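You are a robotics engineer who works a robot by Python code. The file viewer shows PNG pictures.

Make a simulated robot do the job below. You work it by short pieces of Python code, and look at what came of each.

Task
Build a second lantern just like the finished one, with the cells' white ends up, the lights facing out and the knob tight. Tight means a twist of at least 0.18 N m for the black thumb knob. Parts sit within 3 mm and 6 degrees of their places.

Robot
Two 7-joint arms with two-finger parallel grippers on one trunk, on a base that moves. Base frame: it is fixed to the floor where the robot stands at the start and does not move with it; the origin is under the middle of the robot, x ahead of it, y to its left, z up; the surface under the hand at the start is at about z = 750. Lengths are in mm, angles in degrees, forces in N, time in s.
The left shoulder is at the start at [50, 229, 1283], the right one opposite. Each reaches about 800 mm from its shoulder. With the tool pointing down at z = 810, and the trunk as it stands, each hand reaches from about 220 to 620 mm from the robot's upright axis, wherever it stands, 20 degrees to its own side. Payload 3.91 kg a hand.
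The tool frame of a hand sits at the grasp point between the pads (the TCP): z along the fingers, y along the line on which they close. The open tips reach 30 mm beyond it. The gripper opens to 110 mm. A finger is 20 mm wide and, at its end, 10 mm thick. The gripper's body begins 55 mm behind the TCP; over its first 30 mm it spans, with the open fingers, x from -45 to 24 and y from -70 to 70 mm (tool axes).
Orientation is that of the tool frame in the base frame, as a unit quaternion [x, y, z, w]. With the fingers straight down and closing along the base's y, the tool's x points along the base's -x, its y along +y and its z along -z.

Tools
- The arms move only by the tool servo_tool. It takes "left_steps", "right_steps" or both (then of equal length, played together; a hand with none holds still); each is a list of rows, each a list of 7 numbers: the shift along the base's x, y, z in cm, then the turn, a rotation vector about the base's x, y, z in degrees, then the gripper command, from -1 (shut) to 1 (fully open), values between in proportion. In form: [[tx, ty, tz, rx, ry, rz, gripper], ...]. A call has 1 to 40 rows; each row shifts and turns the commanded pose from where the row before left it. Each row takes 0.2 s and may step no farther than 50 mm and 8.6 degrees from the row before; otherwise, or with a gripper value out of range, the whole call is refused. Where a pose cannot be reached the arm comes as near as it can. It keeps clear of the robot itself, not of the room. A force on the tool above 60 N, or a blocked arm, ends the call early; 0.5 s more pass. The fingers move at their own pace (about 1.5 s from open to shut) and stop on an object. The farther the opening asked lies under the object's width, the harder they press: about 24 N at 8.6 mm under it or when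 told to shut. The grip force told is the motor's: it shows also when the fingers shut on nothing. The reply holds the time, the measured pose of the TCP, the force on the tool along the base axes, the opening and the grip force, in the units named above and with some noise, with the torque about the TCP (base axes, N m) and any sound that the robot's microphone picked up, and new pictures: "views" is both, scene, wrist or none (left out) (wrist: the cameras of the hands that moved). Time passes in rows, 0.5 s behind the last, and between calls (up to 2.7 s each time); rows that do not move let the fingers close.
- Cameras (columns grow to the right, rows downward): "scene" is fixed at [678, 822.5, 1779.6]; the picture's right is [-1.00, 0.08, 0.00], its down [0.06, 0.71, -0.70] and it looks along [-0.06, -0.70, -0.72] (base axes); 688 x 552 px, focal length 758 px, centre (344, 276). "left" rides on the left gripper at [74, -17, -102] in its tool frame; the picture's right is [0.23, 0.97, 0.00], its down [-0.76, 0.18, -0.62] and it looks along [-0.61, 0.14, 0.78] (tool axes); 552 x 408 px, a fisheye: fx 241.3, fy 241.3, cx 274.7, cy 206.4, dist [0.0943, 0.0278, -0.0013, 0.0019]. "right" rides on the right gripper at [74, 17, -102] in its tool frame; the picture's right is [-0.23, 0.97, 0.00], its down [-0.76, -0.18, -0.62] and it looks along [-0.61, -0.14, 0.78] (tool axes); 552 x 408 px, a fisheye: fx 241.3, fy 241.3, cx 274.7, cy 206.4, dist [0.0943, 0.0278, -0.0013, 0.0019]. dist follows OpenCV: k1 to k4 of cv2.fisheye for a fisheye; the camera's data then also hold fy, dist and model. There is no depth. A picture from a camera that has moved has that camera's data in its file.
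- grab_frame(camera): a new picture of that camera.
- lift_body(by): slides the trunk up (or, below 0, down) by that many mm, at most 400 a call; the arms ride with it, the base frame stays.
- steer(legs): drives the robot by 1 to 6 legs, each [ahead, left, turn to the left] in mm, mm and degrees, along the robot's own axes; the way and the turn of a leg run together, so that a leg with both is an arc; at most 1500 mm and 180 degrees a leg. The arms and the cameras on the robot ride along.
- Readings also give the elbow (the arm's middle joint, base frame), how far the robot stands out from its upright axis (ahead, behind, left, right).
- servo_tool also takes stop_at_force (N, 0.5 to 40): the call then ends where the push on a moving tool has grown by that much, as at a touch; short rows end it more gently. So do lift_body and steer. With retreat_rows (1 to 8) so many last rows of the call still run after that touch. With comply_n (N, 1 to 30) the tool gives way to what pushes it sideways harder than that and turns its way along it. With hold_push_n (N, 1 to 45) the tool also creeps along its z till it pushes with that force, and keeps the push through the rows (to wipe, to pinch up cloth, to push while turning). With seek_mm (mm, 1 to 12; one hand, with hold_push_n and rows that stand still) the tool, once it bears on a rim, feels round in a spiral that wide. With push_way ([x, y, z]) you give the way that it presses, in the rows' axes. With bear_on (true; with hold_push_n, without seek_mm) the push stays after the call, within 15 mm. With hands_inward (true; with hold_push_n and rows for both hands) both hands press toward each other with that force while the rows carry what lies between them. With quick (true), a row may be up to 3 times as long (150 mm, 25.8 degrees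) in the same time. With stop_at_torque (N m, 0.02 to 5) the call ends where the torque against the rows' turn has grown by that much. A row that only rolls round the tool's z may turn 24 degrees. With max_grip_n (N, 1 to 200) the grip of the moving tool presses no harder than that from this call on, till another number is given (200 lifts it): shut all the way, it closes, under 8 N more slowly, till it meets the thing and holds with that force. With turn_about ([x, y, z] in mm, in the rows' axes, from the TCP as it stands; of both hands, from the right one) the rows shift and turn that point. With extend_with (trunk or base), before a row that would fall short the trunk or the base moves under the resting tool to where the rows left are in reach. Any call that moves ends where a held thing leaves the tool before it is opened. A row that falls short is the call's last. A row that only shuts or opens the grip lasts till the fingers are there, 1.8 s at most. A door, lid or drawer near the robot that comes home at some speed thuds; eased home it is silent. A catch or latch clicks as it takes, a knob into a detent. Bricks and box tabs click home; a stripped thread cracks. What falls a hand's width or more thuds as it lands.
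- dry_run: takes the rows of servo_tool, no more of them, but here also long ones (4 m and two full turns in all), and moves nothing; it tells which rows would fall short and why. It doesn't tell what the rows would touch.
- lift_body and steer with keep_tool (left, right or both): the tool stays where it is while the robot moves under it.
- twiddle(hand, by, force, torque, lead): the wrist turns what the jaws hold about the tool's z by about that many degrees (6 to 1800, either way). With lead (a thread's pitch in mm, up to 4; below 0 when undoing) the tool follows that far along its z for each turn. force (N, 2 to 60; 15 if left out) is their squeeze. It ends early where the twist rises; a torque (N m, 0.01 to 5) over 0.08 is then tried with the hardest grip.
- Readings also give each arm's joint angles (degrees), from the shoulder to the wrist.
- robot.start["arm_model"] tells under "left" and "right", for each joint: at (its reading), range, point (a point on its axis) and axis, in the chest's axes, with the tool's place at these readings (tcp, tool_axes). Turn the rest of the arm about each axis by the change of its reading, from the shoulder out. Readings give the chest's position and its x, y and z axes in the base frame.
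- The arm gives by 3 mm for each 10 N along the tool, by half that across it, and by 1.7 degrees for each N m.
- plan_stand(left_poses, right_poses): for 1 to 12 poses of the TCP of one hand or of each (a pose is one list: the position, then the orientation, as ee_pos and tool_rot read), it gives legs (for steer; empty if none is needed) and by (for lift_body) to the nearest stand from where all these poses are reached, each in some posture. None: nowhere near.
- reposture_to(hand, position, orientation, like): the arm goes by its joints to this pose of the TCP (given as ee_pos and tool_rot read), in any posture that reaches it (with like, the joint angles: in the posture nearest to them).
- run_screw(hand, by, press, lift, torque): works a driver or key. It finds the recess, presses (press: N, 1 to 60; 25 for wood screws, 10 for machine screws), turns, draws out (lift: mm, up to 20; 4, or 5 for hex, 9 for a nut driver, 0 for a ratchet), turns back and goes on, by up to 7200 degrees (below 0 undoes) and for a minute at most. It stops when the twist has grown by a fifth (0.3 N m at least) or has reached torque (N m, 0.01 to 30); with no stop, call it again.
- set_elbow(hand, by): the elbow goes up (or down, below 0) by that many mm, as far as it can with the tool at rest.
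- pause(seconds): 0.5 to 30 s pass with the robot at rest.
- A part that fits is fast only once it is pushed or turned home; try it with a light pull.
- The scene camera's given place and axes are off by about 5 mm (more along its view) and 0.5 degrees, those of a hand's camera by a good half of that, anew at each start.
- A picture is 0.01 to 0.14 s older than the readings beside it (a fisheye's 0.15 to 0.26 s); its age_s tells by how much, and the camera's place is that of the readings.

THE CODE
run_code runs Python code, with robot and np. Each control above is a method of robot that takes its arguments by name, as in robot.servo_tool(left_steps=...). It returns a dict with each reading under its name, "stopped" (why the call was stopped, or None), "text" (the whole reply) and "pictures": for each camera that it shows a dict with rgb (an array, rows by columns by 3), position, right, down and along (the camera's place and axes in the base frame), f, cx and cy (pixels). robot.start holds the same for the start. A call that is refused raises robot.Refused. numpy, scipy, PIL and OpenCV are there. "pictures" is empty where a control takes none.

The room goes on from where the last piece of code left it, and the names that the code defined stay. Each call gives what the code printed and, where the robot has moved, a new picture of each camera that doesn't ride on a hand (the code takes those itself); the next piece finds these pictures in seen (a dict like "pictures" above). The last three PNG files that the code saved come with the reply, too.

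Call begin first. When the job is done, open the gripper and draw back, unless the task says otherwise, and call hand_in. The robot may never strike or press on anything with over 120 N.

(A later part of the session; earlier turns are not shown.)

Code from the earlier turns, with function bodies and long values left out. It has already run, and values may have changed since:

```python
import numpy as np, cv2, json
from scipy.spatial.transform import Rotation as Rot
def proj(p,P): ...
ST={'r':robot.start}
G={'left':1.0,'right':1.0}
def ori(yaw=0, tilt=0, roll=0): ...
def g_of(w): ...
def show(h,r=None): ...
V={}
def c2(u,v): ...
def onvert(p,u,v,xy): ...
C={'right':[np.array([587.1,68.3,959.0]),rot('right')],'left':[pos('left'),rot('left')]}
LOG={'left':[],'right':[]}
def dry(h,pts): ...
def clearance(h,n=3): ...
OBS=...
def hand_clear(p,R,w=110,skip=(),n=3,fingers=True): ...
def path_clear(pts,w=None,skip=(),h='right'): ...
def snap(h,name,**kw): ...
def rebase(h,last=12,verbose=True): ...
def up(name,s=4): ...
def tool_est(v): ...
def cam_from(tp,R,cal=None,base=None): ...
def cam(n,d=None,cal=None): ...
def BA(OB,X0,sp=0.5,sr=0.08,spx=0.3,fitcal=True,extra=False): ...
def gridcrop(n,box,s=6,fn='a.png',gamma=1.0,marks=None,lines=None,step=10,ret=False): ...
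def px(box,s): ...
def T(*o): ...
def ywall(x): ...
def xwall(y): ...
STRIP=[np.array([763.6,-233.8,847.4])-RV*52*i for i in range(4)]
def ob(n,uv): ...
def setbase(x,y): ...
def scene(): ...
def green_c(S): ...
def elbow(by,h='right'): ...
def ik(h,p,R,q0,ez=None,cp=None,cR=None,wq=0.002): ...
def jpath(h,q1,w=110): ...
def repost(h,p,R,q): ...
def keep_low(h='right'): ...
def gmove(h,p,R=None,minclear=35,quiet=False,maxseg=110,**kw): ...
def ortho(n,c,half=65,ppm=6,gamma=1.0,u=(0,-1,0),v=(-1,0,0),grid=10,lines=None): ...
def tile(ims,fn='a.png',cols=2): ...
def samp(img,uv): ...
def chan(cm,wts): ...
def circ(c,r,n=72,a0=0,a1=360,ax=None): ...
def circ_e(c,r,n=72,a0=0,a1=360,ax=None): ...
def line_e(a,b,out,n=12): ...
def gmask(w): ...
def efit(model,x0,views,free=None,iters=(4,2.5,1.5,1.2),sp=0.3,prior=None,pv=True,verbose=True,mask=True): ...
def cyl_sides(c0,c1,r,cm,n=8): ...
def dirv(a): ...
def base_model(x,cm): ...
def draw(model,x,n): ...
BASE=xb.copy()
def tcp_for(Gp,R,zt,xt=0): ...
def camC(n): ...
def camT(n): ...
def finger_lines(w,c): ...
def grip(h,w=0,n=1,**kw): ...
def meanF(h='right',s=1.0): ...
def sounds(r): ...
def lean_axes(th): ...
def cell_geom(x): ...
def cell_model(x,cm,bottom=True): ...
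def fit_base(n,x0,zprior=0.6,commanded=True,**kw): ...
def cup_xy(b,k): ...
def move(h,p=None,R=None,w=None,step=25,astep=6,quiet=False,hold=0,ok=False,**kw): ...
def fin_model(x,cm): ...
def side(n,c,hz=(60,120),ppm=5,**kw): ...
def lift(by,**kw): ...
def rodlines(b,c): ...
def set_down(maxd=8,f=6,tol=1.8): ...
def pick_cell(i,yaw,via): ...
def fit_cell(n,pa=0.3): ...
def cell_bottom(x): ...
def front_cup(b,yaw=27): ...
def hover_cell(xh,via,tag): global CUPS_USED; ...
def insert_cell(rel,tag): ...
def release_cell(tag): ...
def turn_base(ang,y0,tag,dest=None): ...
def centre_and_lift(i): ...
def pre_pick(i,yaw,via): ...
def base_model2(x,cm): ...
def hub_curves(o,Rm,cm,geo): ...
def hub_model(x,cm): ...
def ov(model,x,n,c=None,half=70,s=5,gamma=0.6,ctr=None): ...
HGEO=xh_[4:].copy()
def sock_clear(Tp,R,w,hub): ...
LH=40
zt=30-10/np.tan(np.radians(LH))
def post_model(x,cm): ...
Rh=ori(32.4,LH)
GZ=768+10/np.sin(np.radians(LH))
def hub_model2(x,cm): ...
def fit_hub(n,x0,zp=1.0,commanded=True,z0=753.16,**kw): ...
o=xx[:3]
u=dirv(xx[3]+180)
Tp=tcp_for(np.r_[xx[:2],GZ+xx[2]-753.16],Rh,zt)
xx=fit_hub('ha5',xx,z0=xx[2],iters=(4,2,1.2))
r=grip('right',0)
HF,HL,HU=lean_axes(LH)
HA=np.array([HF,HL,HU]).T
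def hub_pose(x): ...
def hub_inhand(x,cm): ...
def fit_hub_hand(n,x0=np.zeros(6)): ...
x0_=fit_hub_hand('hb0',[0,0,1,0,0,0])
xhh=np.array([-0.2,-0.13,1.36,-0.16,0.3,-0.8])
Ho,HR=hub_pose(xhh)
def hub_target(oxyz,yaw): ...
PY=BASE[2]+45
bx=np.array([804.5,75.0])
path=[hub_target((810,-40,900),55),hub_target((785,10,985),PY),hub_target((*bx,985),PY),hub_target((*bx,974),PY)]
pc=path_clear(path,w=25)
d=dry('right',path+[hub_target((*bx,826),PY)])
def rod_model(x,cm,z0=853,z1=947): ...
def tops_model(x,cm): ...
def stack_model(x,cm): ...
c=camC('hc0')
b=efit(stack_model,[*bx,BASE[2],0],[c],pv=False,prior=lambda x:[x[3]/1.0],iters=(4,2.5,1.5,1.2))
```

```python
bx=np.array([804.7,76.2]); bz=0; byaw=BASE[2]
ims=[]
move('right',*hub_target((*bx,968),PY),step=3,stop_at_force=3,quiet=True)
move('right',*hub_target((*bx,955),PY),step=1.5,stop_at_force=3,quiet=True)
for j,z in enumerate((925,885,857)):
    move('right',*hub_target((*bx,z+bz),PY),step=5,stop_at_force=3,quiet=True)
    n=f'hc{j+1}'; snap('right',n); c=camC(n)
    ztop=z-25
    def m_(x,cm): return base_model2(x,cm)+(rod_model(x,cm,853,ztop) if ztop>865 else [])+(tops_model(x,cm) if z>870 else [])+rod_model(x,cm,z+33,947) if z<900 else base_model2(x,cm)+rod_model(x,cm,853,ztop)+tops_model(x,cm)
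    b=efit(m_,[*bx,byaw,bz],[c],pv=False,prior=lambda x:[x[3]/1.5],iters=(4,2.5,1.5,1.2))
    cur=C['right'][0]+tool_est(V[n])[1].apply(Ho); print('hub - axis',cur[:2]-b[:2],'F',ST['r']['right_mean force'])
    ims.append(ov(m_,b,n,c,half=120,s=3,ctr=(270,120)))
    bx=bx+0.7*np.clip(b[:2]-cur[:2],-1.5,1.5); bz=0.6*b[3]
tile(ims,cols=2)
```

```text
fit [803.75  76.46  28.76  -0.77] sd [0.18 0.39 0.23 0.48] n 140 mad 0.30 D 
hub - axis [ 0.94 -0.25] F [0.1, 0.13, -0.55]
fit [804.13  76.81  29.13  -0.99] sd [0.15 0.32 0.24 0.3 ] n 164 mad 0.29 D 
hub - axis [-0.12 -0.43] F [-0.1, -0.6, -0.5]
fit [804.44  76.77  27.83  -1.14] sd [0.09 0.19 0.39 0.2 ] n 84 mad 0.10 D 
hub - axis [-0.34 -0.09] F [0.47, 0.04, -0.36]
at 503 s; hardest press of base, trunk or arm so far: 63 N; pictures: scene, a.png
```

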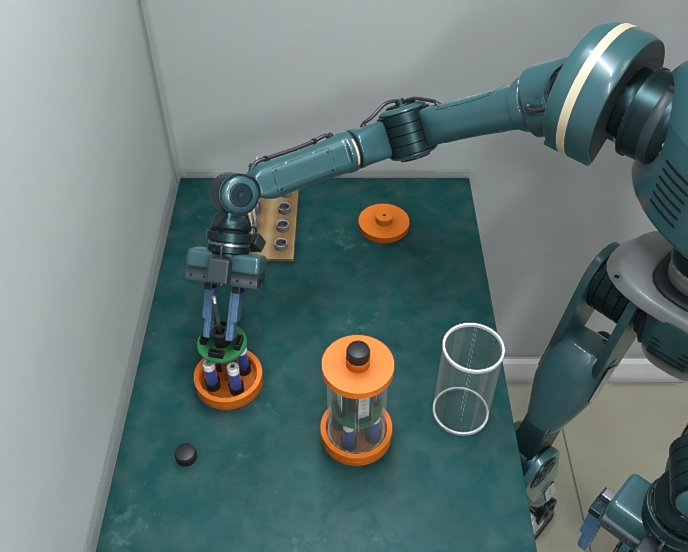

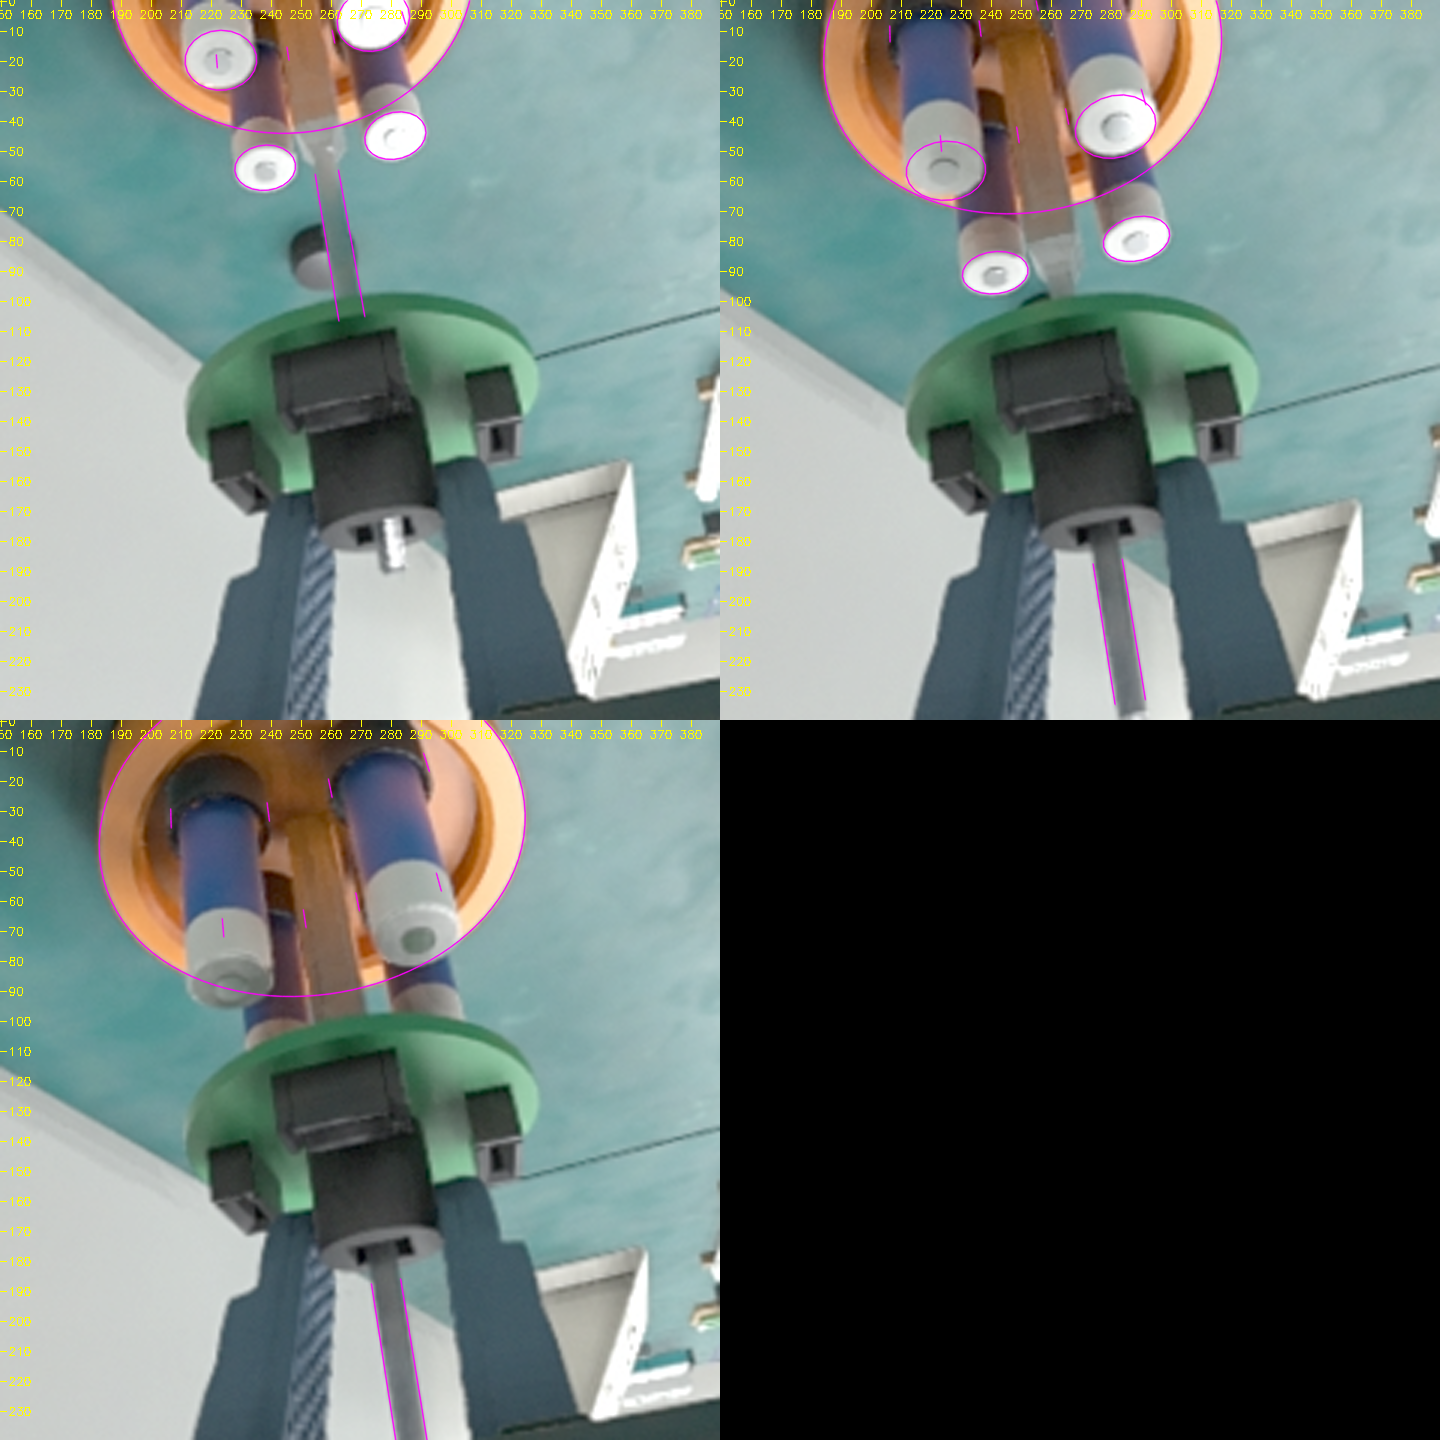

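```python
r=move('right',*hub_target((*bx,838+bz),PY),step=1.5,stop_at_force=4,ok=True); print(meanF())
if not r['stopped']:
    r=move('right',*hub_target((*bx,823+bz),PY),step=1,stop_at_force=4,ok=True); print(meanF())
snap('right','hc4'); c=camC('hc4')
b=efit(lambda x,cm:base_model2(x,cm)+rod_model(x,cm,865,930),[*bx,byaw,bz],[c],pv=False,prior=lambda x:[x[3]/2.5],iters=(4,2.5,1.5,1.2))
x2=fit_hub_hand('hc4',xhh); o2,_=hub_pose(x2)
print('board top',C['right'][0]+tool_est(V['hc4'])[1].apply(o2)-[0,0,b[3]])
gridcrop('hc4',(160,0,380,220),5,gamma=0.6)
```

```text
right t 505.7 pos [801.9, 64.1, 881.1] ytr [74.27 40.32  0.15] F [0.0, -0.7, -0.7] M [0.01, 0.02, 0.02] w 24.6 gf 23.7 elb [489.3, -165.5, 1049.7] q [11.4, 54.2, -0.7, 68.4, 86.2, -63.5, -58.0] stop None
   err [ 0.74 -1.44  0.95] [ 0.01 -0.05  0.27]
[-0.16 -1.25 -0.55]
right t 509.6 pos [801.3, 65.5, 872.8] ytr [74.23 40.22  0.07] F [-1.0, 0.7, 0.4] M [-0.06, -0.05, 0.01] w 24.6 gf 23.5 elb [486.4, -163.7, 1045.1] q [11.4, 53.5, -0.9, 67.5, 86.1, -63.0, -59.0] stop stopped in row 12 (right hand): the force on the tool changed by as much as was asked; the commanded pose now lies on the row's line, as far along as the tool got
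   err [ 0.14 -0.04  7.65] [-0.1  -0.08  0.17]
[-0.5  -1.31  0.28]
fit [804.77  76.86  28.04  -0.76] sd [0.07 0.14 0.4  0.19] n 93 mad 0.11 D 
fit [-0.05 -0.1   1.37 -0.09  0.23 -0.75] sd [0.48 0.09 0.21 0.26 0.5  0.56] n 55 mad 0.10 D 
board top [804.28  76.73 830.69]
at 511 s; hardest press of base, trunk or arm so far: 63 N; pictures: scene, a.png
```

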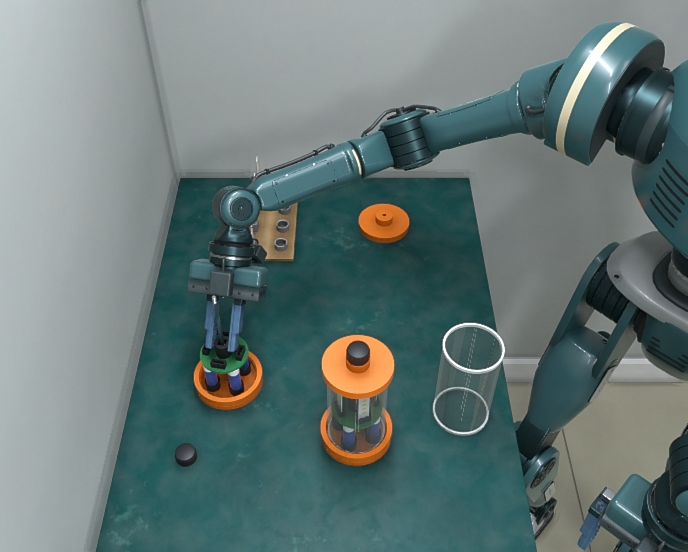

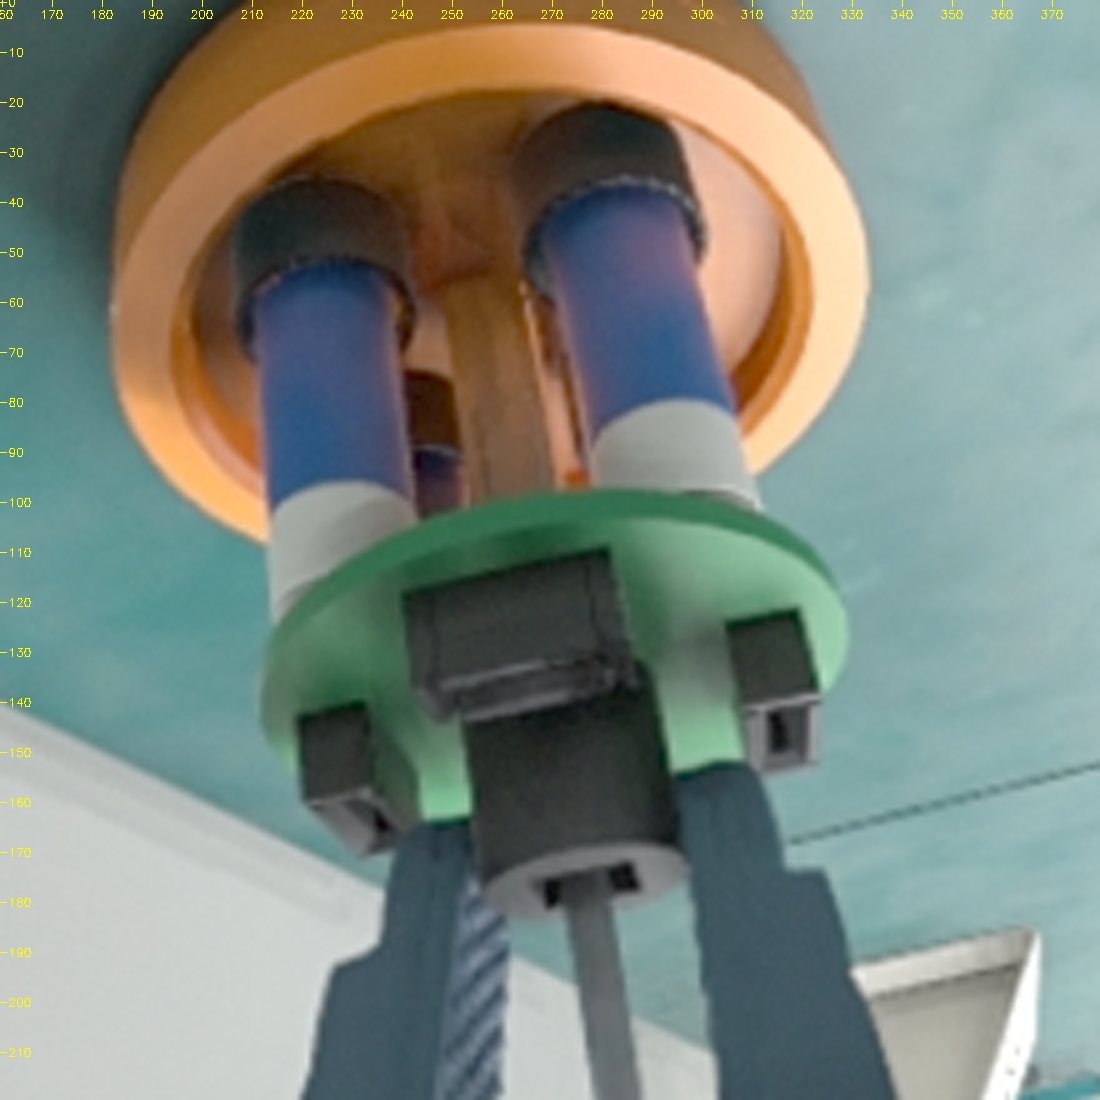

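```python
r=grip('right',35); print(sounds(r))
Rq=C['right'][1]
move('right',C['right'][0]+[0,0,4]+Rq.apply([0,0,-6]),step=3,stop_at_force=4,quiet=True)
move('right',C['right'][0]+Rq.apply([0,0,-45]),step=10,stop_at_force=4)
snap('right','hd0')
move('right',C['right'][0]+[0,-10,-35],ori(74,35),step=10,stop_at_force=4)
snap('right','hd1')
def both_model(x,cm):
    return base_model2([x[0],x[1],x[2],x[3]],cm)+hub_model2([x[0]+x[6],x[1]+x[7],x[4]+x[3],x[5]],cm)
xs=efit(both_model,[804.5,76,28.2,0,830.5,73.3,0,0],['hd0','hd1'],free=[0,1,2,3,4,5],iters=(3,2,1.5,1.2))
def finhub(x,cm): return fin_model([x[0],x[1],x[2]],cm)+hub_model2([x[0],x[1],x[3]+x[2],x[4]],cm)
xf2=efit(finhub,[604.94,190.95,0.3,830,13],['f1','f2','f3'],iters=(3,2,1.5,1.2))
tile([ov(both_model,xs,'hd0',half=90,s=4),ov(both_model,xs,'hd1',half=90,s=4),ov(finhub,xf2,'f2',half=60,s=6),ov(finhub,xf2,'f3',half=60,s=6)])
```

```text
right t 512.2 pos [801.7, 66.1, 873.8] ytr [74.2  40.14  0.15] F [-0.3, -0.3, -0.2] M [0.04, 0.01, 0.0] w 34.6 gf 0.1 elb [492.5, -163.1, 1045.4] q [11.6, 53.4, -1.1, 67.5, 85.9, -63.0, -58.7] stop None
['hardest press of base, trunk or arm so far: 63 N', 'stops so far: 4']
right t 515.9 pos [792.9, 34.5, 916.5] ytr [74.2  40.14  0.15] F [0.2, 0.2, 0.8] M [-0.03, 0.01, 0.03] w 34.6 gf 0.1 elb [481.4, -197.2, 1069.4] q [2.7, 59.4, 7.0, 74.8, 90.3, -65.7, -55.9] stop None
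   err [0.68 0.72 0.8 ] [-0.17  0.    0.19]
right t 518.4 pos [789.9, 23.0, 880.1] ytr [74.08 34.88  0.23] F [0.8, -0.2, 0.3] M [-0.03, 0.01, 0.01] w 34.6 gf 0.0 elb [480.5, -189.4, 1066.1] q [4.8, 58.4, 2.5, 71.0, 86.6, -65.6, -56.9] stop None
   err [-2.32 -0.78 -0.6 ] [-0.07  0.22  0.21]
fit [804.2   75.84  28.57  -0.59 830.55  73.57   0.     0.  ] sd [0.22 0.27 0.36 0.32 0.16 0.47] n 346 mad 0.22 D [[-0.5, 0.2, 0.1], [0.5, -0.2, -0.1]]
fit [605.59 191.71   0.03 830.97  13.64] sd [0.21 0.32 0.25 0.19 7.96] n 236 mad 0.10 D [[-0.0, 0.2, 0.2], [0.6, -0.4, -0.5], [-0.6, 0.2, 0.3]]
at 519 s; hardest press of base, trunk or arm so far: 63 N; pictures: scene, a.png
```

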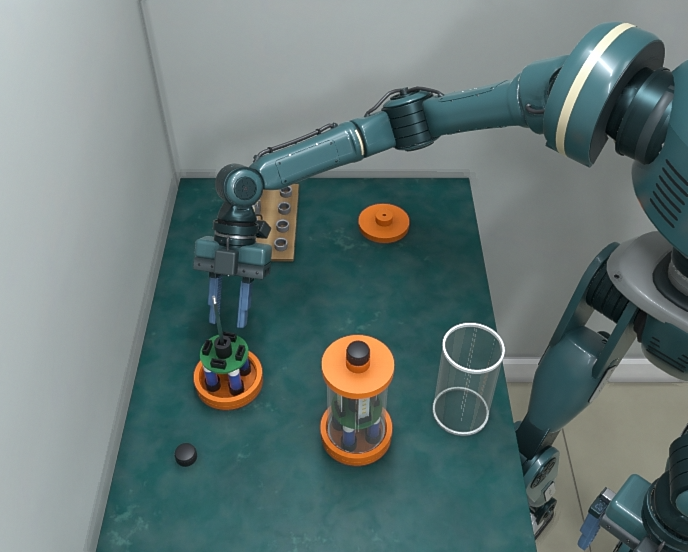

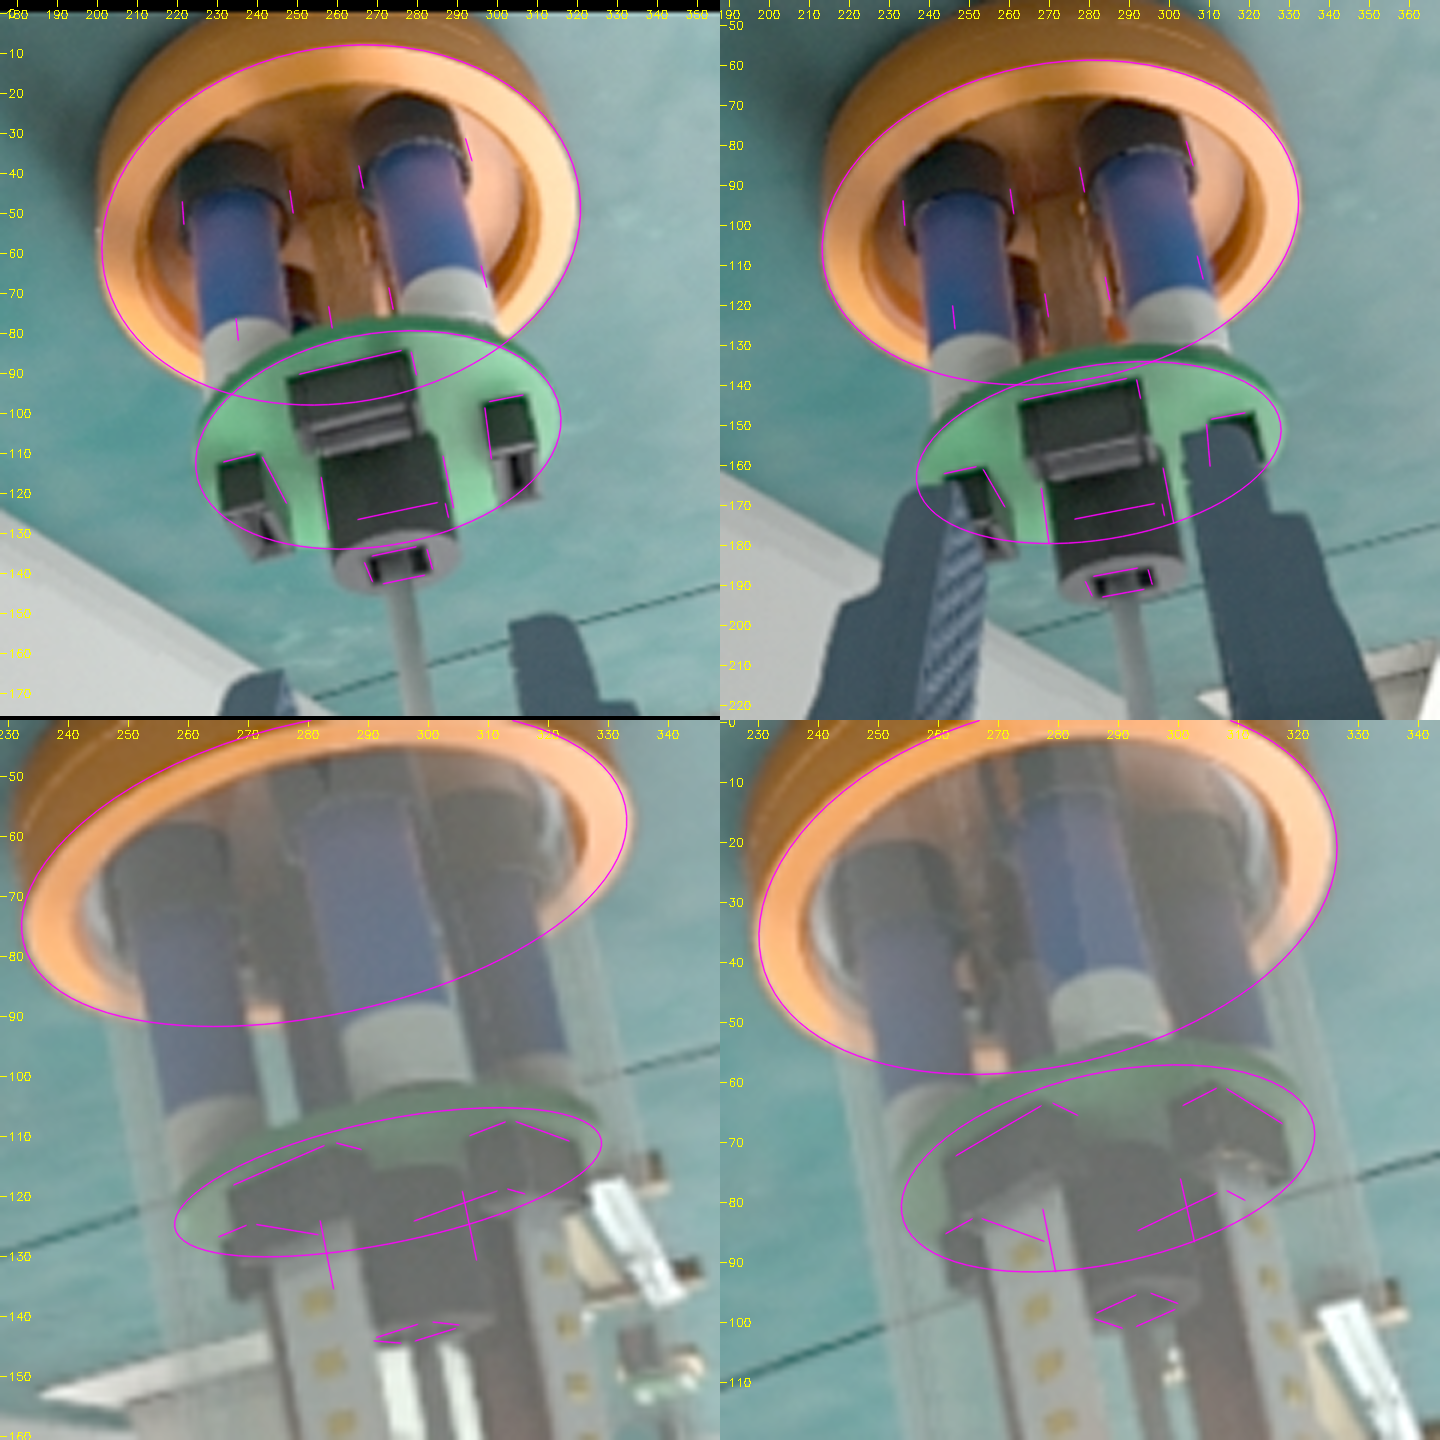

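```python
BASE[:3]=[804.3,76.0,28.4]; setbase(*BASE[:2]); HYAW=73.5; OBS['hubon']=(BASE[0],BASE[1],38,843); OBS['boss']=(BASE[0],BASE[1],13,857)
def box_sil(ctr,Ax,half,cm,n=(3,6,16),zr=None):
    """silhouette edges of a box; Ax columns; zr limits the range along the third axis"""
    out=[]; cp=cm['position']
    for k in range(3):
        i,j=[a for a in range(3) if a!=k]
        for si in(1,-1):
            for sj in(1,-1):
                m=ctr+Ax[:,i]*si*half[i]+Ax[:,j]*sj*half[j]
                vi=(cp-m)@Ax[:,i]*si>0; vj=(cp-m)@Ax[:,j]*sj>0
                a,b=-half[k]*.9,half[k]*.9; on=vi!=vj
                if zr is not None:
                    if k==2: a,b=zr
                    else: on=on and ((sj>0 and zr[1]>half[2]-6) or (sj<0 and zr[0]<-half[2]+6))
                out.append((line_e(m+Ax[:,k]*a,m+Ax[:,k]*b,Ax[:,i]*si+Ax[:,j]*sj,n[k]),on))
    return out
SG=[0.9,8.0,45.0]
def strip_curves(top,Ax,cm,zr,SG=SG,w=(0,0,1),ref=None):
    return [(e,w,-1,12 if on else 1e9) for e,on in box_sil(top-Ax[:,2]*SG[2],Ax,SG,cm,zr=zr)]
def rack_strip(x,cm):
    Ax=(Rot.from_euler('z',x[3],degrees=True)*Rot.from_rotvec([x[6],x[7],0],degrees=True)).as_matrix()
    return strip_curves(np.array(x[:3]),Ax,cm,(-20,43),[x[4],x[5],45])
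SX=[]
for i,vs in enumerate((['k01','k02','k03','k04','k05','k07','k08','k09','k10'],['k01','k02','k03','k07','k09','k10','pc1'],['k02','k03','k07','k09','pc3','pc1'],['k02','k03','k07','k09','pc3','k08'])):
    SX.append(efit(rack_strip,[*STRIP[i],174.9,0.9,8,0,0],vs,iters=(2.5,1.5,1.2)))
# LEDs of the finished lantern
def led(n,uv,r=3):
    im=V[n]['rgb'].astype(float); y=(im[...,0]+im[...,1])/2-im[...,2]; u0,v0=np.round(uv).astype(int)
    for _ in range(2):
        p=y[v0-r:v0+r+1,u0-r:u0+r+1]; p=np.clip(p-0.5*(p.max()+np.median(p)*0+p.min()),0,None); vv,uu=np.mgrid[-r:r+1,-r:r+1]
        c=np.array([u0+(p*uu).sum()/p.sum(),v0+(p*vv).sum()/p.sum()]); u0,v0=np.round(c).astype(int)
    return c
for uv in(c2(590,560),c2(581,510),c2(541,302),c2(532,250)):
    cc=led('f2',uv); print(onvert(cam('f2'),*cc,(xf2[:2]+28.5*dirv(-76.4)[:2])))
```

```text
fit [ 763.41 -233.59  847.6   175.19    0.73    8.08   -0.      0.09] sd [0.18 0.13 0.27 0.39 0.06 0.04 0.1  0.14] n 367 mad 0.10 D [[-0.2, -0.0, -0.2], [0.0, 0.1, 0.1], [-0.0, -0.1, -0.0], [-0.1, -0.0, -0.0], [0.1, 0.0, 0.0], [-0.0, 0.0, 0.0], [0.0, -0.1, -0.0], [-0.0, -0.1, -0.0], [0.2, 0.2, 0.1]]
fit [ 758.48 -285.41  848.03  174.96    0.76    8.06   -0.      0.28] sd [0.27 0.16 0.31 0.89 0.14 0.05 0.12 0.26] n 288 mad 0.10 D [[-0.1, 0.0, -0.1], [0.1, 0.1, 0.1], [-0.0, -0.1, 0.1], [-0.0, -0.1, 0.1], [0.0, 0.1, 0.0], [0.2, 0.4, 0.1], [-0.2, -0.3, -0.3]]
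fit [ 754.32 -337.11  847.58  174.8     0.69    8.08   -0.21   -0.29] sd [0.34 0.32 0.4  1.18 0.16 0.08 0.26 0.32] n 204 mad 0.10 D [[0.1, 0.2, -0.1], [0.2, 0.1, 0.0], [0.1, 0.1, -0.0], [0.1, 0.2, -0.0], [-0.4, -0.3, 0.1], [-0.1, -0.2, -0.0]]
fit [ 749.36 -388.95  847.65  175.03    0.83    7.95   -0.38   -0.11] sd [0.32 0.45 0.41 1.19 0.15 0.12 0.43 0.36] n 214 mad 0.10 D [[0.0, 0.1, -0.1], [0.1, -0.0, 0.0], [0.1, 0.1, -0.1], [-0.0, 0.1, -0.0], [-0.2, -0.2, 0.1], [0.0, -0.0, 0.1]]
[612.11 164.08 853.79]
[612.02 164.11 863.72]
[612.03 164.11 903.97]
[612.08 164.09 913.95]
at 519 s; hardest press of base, trunk or arm so far: 63 N; pictures: none, as the robot has not moved
```

```python
SG[:]=[0.8,8.05,45.0]
for i in range(4): STRIP[i]=np.r_[SX[i][:2],847.6]
rebase('right',last=8)
def strip_grasp(top,yaw,lean):
    R=ori(yaw,lean); return tcp_for(np.asarray(top)-[0,0,11],R,19),R
def fit_rack_strip(n,x0,zr=(-20,43),commanded=True,zp=1.0):
    c=camC(n) if commanded else dict(cam(n),w=V[n]['w'])
    m=lambda x,cm: strip_curves(np.array(x[:3]),Rot.from_euler('z',174.95,degrees=True).as_matrix(),cm,zr)
    x=efit(m,x0,[c],pv=False,iters=(4,2.5,1.5,1.2),prior=lambda x:list((x-x0)/np.array([3,1.5,zp])))
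    return x,ov(m,x,n,c,half=70,s=5,gamma=0.8,ctr=(275,150))
def pre_strip(i,yaw,lean,via):
    Tp,Rp=strip_grasp(STRIP[i],yaw,lean); G['right']=g_of(18)
    path=via+[(Tp+[0,0,65],Rp),(Tp+[0,0,35],Rp)]
    pc=path_clear(path,w=18); d=dry('right',path+[(Tp,Rp)]); hc=hand_clear(Tp,Rp,18,n=4,skip=(f'strip{i}',)); print(pc,hc,d)
    assert min(v for _,v in pc)>6 and 'every row' in d and hc[0][1]>6
    for p,R in path: gmove('right',p,R,quiet=True)
    show('right'); print(clearance('right'),'recent err',np.mean(LOG['right'][-3:],0))
    n=f'ps{i}'; snap('right',n); x,im=fit_rack_strip(n,STRIP[i]); print('off',x-STRIP[i]); assert np.linalg.norm(x-STRIP[i])<4
    Tp,Rp=strip_grasp(x,yaw,lean); move('right',Tp,step=6,stop_at_force=3,quiet=True)
    snap('right',n+'a'); x2,im2=fit_rack_strip(n+'a',x); print('off2',x2-x)
    tile([im,im2]); return x2
xs0=pre_strip(0,84.9,0,[((785,-30,930),ori(78,25)),((770,-150,940),ori(84.9,5))])
```

```text
rebase [ 0.04 -0.33  0.5  -0.02 -0.05  0.23] sd [1.1  0.83 0.52 0.09 0.12 0.03] 8
[('hubon', 22.5), ('hubon', 88.7), ('strip0', 42.6), ('strip0', 12.6)] [('strip1', 34.6), ('table', 75.6), ('strip2', 86.1), ('strip3', 102.0)] every row is in reach
elbow [476.2, -234.7, 1121.9] [-10.8, 69.5, 22.4, 70.9, 72.4, -91.2, -68.3] [('back', 122), ('side', 135), ('strip0', 238)]
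right t 525.1 pos [762.8, -234.8, 889.4] ytr [84.73  0.15  0.17] F [-0.6, 0.1, 0.1] M [0.02, -0.02, -0.05] w 17.5 gf 0.2 elb [464.0, -241.5, 1109.3] q [-16.5, 67.1, 25.5, 60.1, 67.5, -85.5, -80.1] stop None
[('back', 125), ('side', 128), ('strip0', 183)] recent err [ 0.03 -0.71 -0.5   0.18  0.07 -0.17]
fit [ 764.75 -233.26  847.66] sd [0.21 0.57 0.93] n 31 mad 0.25 D 
off [1.34 0.33 0.06]
fit [ 763.95 -233.36  847.61] sd [0.22 0.68 0.89] n 20 mad 0.11 D 
off2 [-0.8  -0.1  -0.05]
at 528 s; hardest press of base, trunk or arm so far: 63 N; pictures: scene, a.png
```

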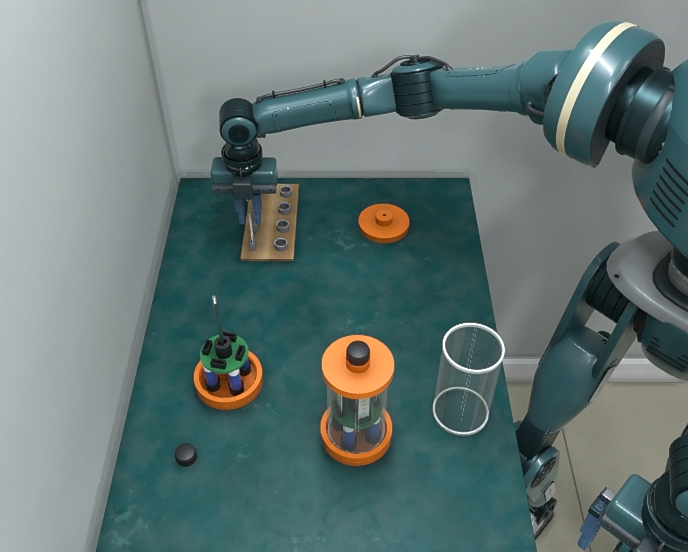

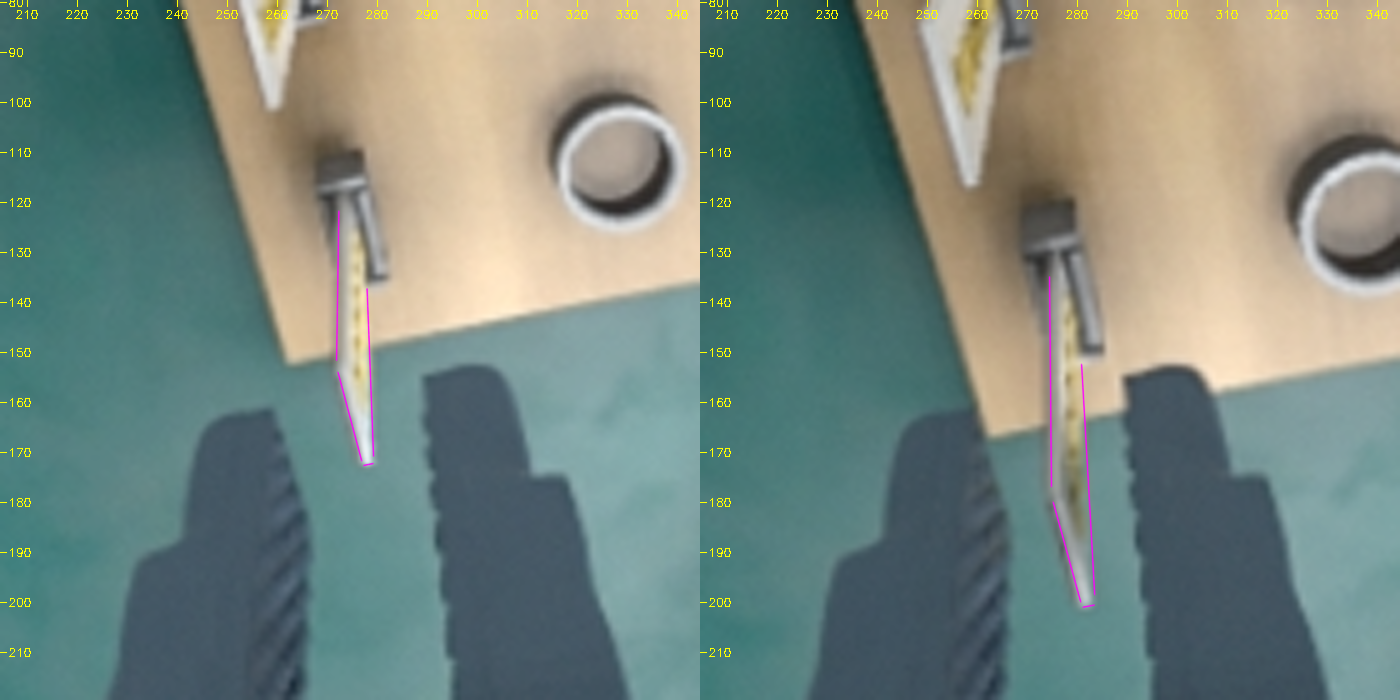

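```python
def take_strip(i,x):
    n=f'ps{i}'; Rp=C['right'][1]; yv=Rp.apply([0,1,0]); zt_=19
    for j in range(3):
        Gp=C['right'][0]+Rp.apply([0,-0.3,zt_]); lat=(x-Gp)@yv; print('lateral',lat)
        if abs(lat)<0.55: break
        move('right',C['right'][0]+yv*lat*0.75,step=1,quiet=True); snap('right',n+'a'); x,_=fit_rack_strip(n+'a',x)
    Ra=tool_est(V[n+'a'])[1]; top_t=Ra.inv().apply(x-C['right'][0]); up_t=Ra.inv().apply([0,0,1]); print('top in tool',top_t)
    F0=meanF(); r=grip('right',0); print(F0,meanF(),sounds(r)); assert r['right_grip_width']<4
    snap('right',n+'g'); Tp=C['right'][0].copy()
    move('right',Tp+[0,0,22],step=3,stop_at_force=10,quiet=True); print(meanF())
    move('right',Tp+[0,0,45],step=12,quiet=True)
    snap('right',n+'b'); OBS.pop(f'strip{i}',None)
    return top_t,up_t
top_t,up_t=take_strip(0,xs0)
def strip_pose(x,top_t,up_t):
    lf=np.array([0,1.,0]); up=up_t-lf*(up_t@lf); up/=np.linalg.norm(up); fw=np.cross(lf,up)
    Ax=np.array([lf,-fw,up]).T   # normal, width, up
    Rm=Rot.from_rotvec(fw*x[3]+lf*x[4]+up*x[5],degrees=True).as_matrix()
    piv=top_t*[1,0,1]-up*11
    return piv+fw*x[0]+lf*x[1]+up*x[2]+Rm@(up*11),Rm@Ax
def fit_strip_hand(n,top_t,up_t,x0=(0,-0.3,0,0,0,0)):
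    c=camT(n); m=lambda x,cm: strip_curves(*strip_pose(x,top_t,up_t),cm,(-44,15))
    x=efit(m,x0,[c],pv=False,iters=(3,2,1.2),mask=False,prior=lambda x:list((x-np.array([0,-0.3,0,0,0,0]))/np.array([0.5,0.4,0.6,0.7,0.7,0.4])))
    return x,ov(m,x,n,c,half=45,s=8,gamma=0.8,ctr=(277,145))
xsh,im=fit_strip_hand('ps0b',top_t,up_t)
tile([gridcrop('ps0g',(232,100,322,190),8,ret=True,gamma=0.8),im])
```

```text
lateral 1.0889124004261195
fit [ 763.97 -233.67  847.29] sd [0.24 0.7  0.9 ] n 27 mad 0.29 D 
lateral 0.22549217300551724
top in tool [ 0.49 -0.09  8.37]
right t 531.6 pos [764.3, -232.4, 855.1] ytr [84.81  0.08  0.08] F [-0.1, 0.3, 0.1] M [0.0, -0.04, -0.01] w 1.4 gf 23.7 elb [466.2, -231.8, 1099.8] q [-10.8, 65.0, 18.8, 55.6, 66.0, -81.6, -82.0] stop None
[0.32 0.17 0.13] [-0.12 -0.3  -0.02] ['hardest press of base, trunk or arm so far: 63 N', 'stops so far: 4']
[ 0.24 -0.18  0.  ]
fit [ 0.17 -0.09  0.04  0.15 -0.28 -0.08] sd [0.49 0.35 0.6  0.32 0.66 0.39] n 25 mad 0.84 D
at 538 s; hardest press of base, trunk or arm so far: 63 N; pictures: scene, a.png
```

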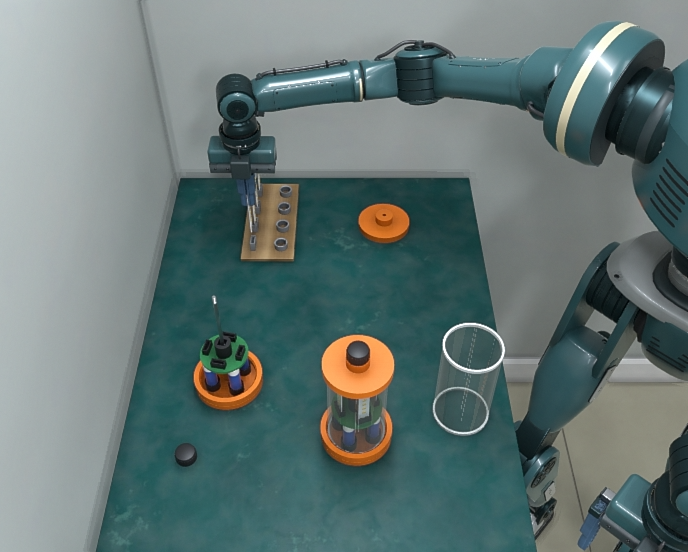

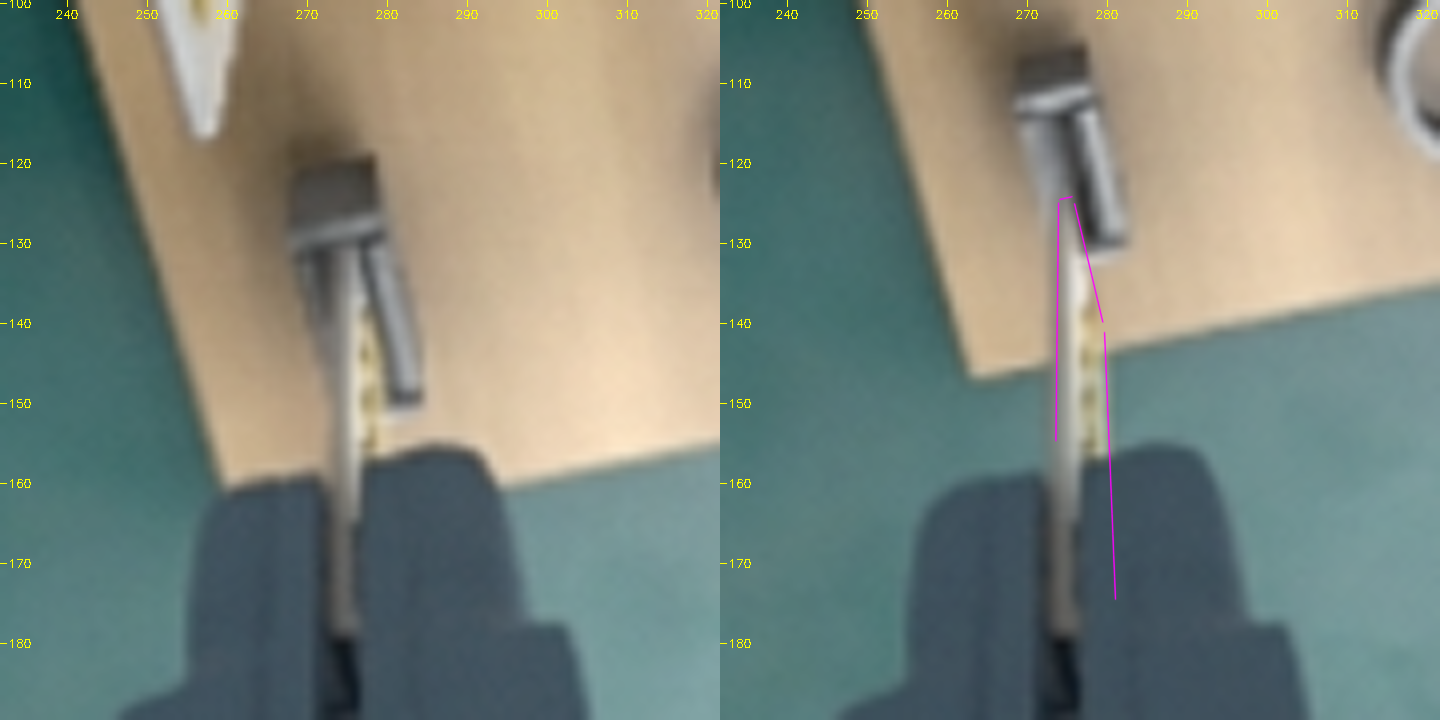

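```python
gmove('right',(760,-170,930),quiet=True)
gmove('right',(740,-90,1000),ori(73.5,0))
snap('right','ps0c'); xsh,im=fit_strip_hand('ps0c',top_t,up_t); tile([im],cols=1)
t,Ax=strip_pose(xsh,top_t,up_t); print('bottom',t-Ax[:,2]*90)
```

```text
elbow [486.4, -213.9, 1093.0] [0.0, 64.1, 24.1, 88.3, 61.8, -110.6, -44.2] [('side', 154), ('back', 159), ('rod', 238)]
right t 541.5 pos [740.4, -88.7, 1001.4] ytr [73.58  0.23  0.11] F [0.0, 0.1, 0.7] M [-0.02, 0.01, -0.01] w 1.4 gf 23.5 elb [486.4, -213.9, 1093.0] q [0.0, 64.1, 24.1, 88.3, 61.8, -110.6, -44.2] stop None
   err [ 0.2   1.1   1.9   0.09  0.07 -0.17] clr [('side', 154), ('back', 159), ('rod', 238)]
fit [ 0.04 -0.12 -0.02  0.17  0.02 -0.06] sd [0.44 0.25 0.59 0.26 0.39 0.37] n 26 mad 0.14 D 
bottom [ 0.56  0.11 98.39]
at 542 s; hardest press of base, trunk or arm so far: 63 N; pictures: scene, a.png
```

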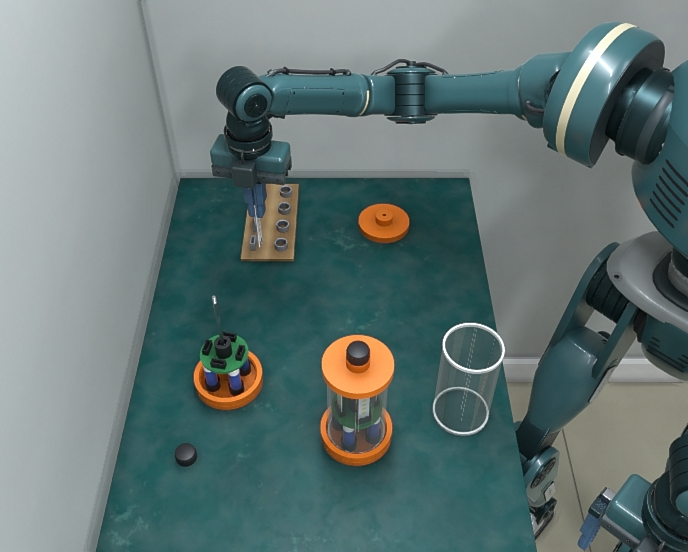

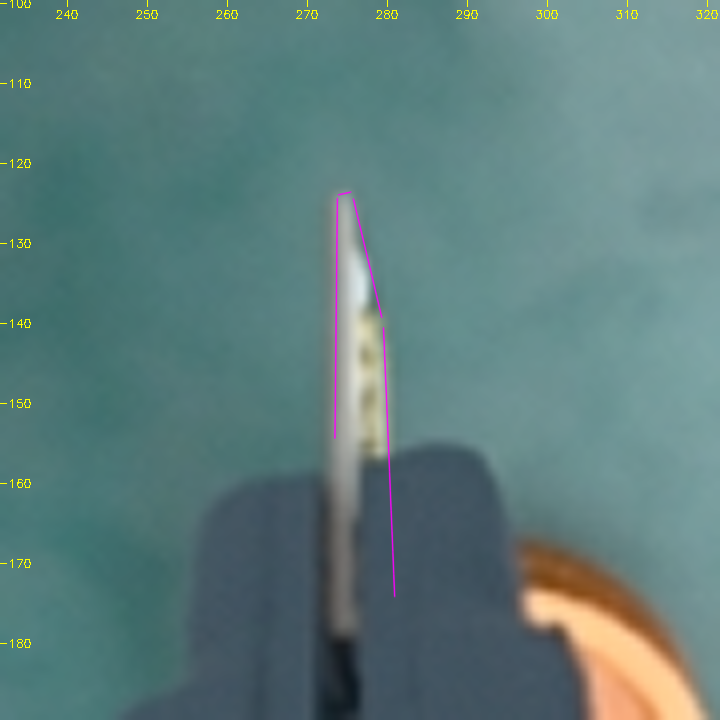

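```python
RS=27.2; ZS=843.0
def top_model(x,cm):
    cx,cy,yaw,dz=x
    return [(circ_e((cx,cy,773.14+dz),55.48,60),(1,0,0),-1,25)]+hub_model2([cx,cy,830.5+dz,yaw],cm)
def hub_only(x,cm):
    cx,cy,yaw,dz=x; return hub_model2([cx,cy,830.5+dz,yaw],cm)
def slot_lines(b,phi):
    u=dirv(phi);v=dirv(phi+90);o=np.r_[b[:2],ZS+b[3]]+u*RS
    return np.array([o+u*a*.8+v*c*8 for a,c in((1,1),(1,-1),(-1,-1),(-1,1),(1,1))])
def strip_target(bot,phi,sign,B_t,Ax):
    # sign +1: LEDs face tool +y
    W=np.array([dirv(phi)*sign,np.cross([0,0,1],dirv(phi)*sign),[0,0,1]]).T
    R=Rot.from_matrix(W@Ax.T); return np.asarray(bot,float)-R.apply(B_t),R
def look_slot(n,k,b,B_t):
    snap('right',n); c=camC(n)
    b=efit(top_model,b,[c],pv=False,prior=lambda x:[x[3]/1.5,(x[2]-HYAW)/0.7],iters=(4,2.5,1.5,1.2))
    phi=b[2]+90*k; cur=C['right'][0]+tool_est(V[n])[1].apply(B_t); sl=np.r_[b[:2],ZS+b[3]]+RS*dirv(phi); rel=cur-sl
    print('foot - slot: radial %.2f tangential %.2f z %.2f'%(rel@dirv(phi),rel@dirv(phi+90),rel[2]))
    return b,rel,c
def hover_strip(k,sign,xsh,top_t,up_t,via,tag):
    t,Ax=strip_pose(xsh,top_t,up_t); B_t=t-Ax[:,2]*90; phi=HYAW+90*k
    sl=np.r_[BASE[:2],0]+RS*dirv(phi)
    path=via+[strip_target(sl+8*dirv(phi)+[0,0,935],phi,sign,B_t,Ax),strip_target(sl+[0,0,ZS+12],phi,sign,B_t,Ax)]
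    fin=strip_target(sl+[0,0,831],phi,sign,B_t,Ax)
    pc=path_clear(path,w=2); d=dry('right',path+[fin]); print(pc,hand_clear(*fin,9),d); assert 'every row' in d and min(v for _,v in pc)>5
    for p,R in path[:-1]: gmove('right',p,R,quiet=True)
    move('right',*path[-1],step=12,stop_at_force=3)
    b=np.r_[BASE[:2],HYAW,0]
    b,rel,c=look_slot(tag+'0',k,b,B_t); assert np.linalg.norm(rel[:2])<4
    move('right',C['right'][0]-rel*[.8,.8,1]+[0,0,3],step=3,stop_at_force=3,quiet=True)
    b,rel,c=look_slot(tag+'1',k,b,B_t)
    L=[proj(c,m[0][0]) for m in top_model(b,c) if m[3]<1e8]+[(proj(c,slot_lines(b,b[2]+90*k)),(0,255,255))]
    ctr=proj(c,np.r_[b[:2],835])
    tile([gridcrop(tag+'1',np.r_[ctr-65,ctr+65],6,lines=L,gamma=0.6,ret=True),gridcrop(tag+'1',np.r_[ctr-65,ctr+65],6,gamma=0.55,ret=True)])
    return b,rel,B_t
b,rel,B_t=hover_strip(1,1,xsh,top_t,up_t,[((750,10,1035),ori(73.5,0))],'sa')
```

```text
[('rod', 79.6), ('rod', 44.3), ('rod', 7.5)] [('rod', 4.0), ('boss', 42.4), ('post', 45.6)] every row is in reach
elbow [533.2, -155.4, 1103.1] [30.3, 62.3, -4.3, 87.3, 62.3, -115.4, -32.0] [('back', 155), ('side', 214), ('rod', 224)]
right t 550.0 pos [779.1, 85.0, 954.9] ytr [73.49 -0.05 -0.25] F [-0.4, 0.4, 0.2] M [-0.01, 0.0, 0.0] w 1.4 gf 23.7 elb [554.0, -113.1, 1108.9] q [45.8, 57.5, -34.8, 73.8, 63.9, -97.9, -28.2] stop None
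   err [0.93 0.81 1.51] [-0.14 -0.05 -0.07]
fit [803.89  74.11  73.47  -0.67] sd [0.14 0.12 0.35 0.48] n 117 mad 0.19 D 
foot - slot: radial -0.13 tangential -1.59 z 12.67
fit [804.41  74.48  73.8   -0.92] sd [0.14 0.12 0.38 0.44] n 117 mad 0.20 D 
foot - slot: radial 0.33 tangential -0.01 z 3.25
at 552 s; hardest press of base, trunk or arm so far: 63 N; pictures: scene, a.png
```

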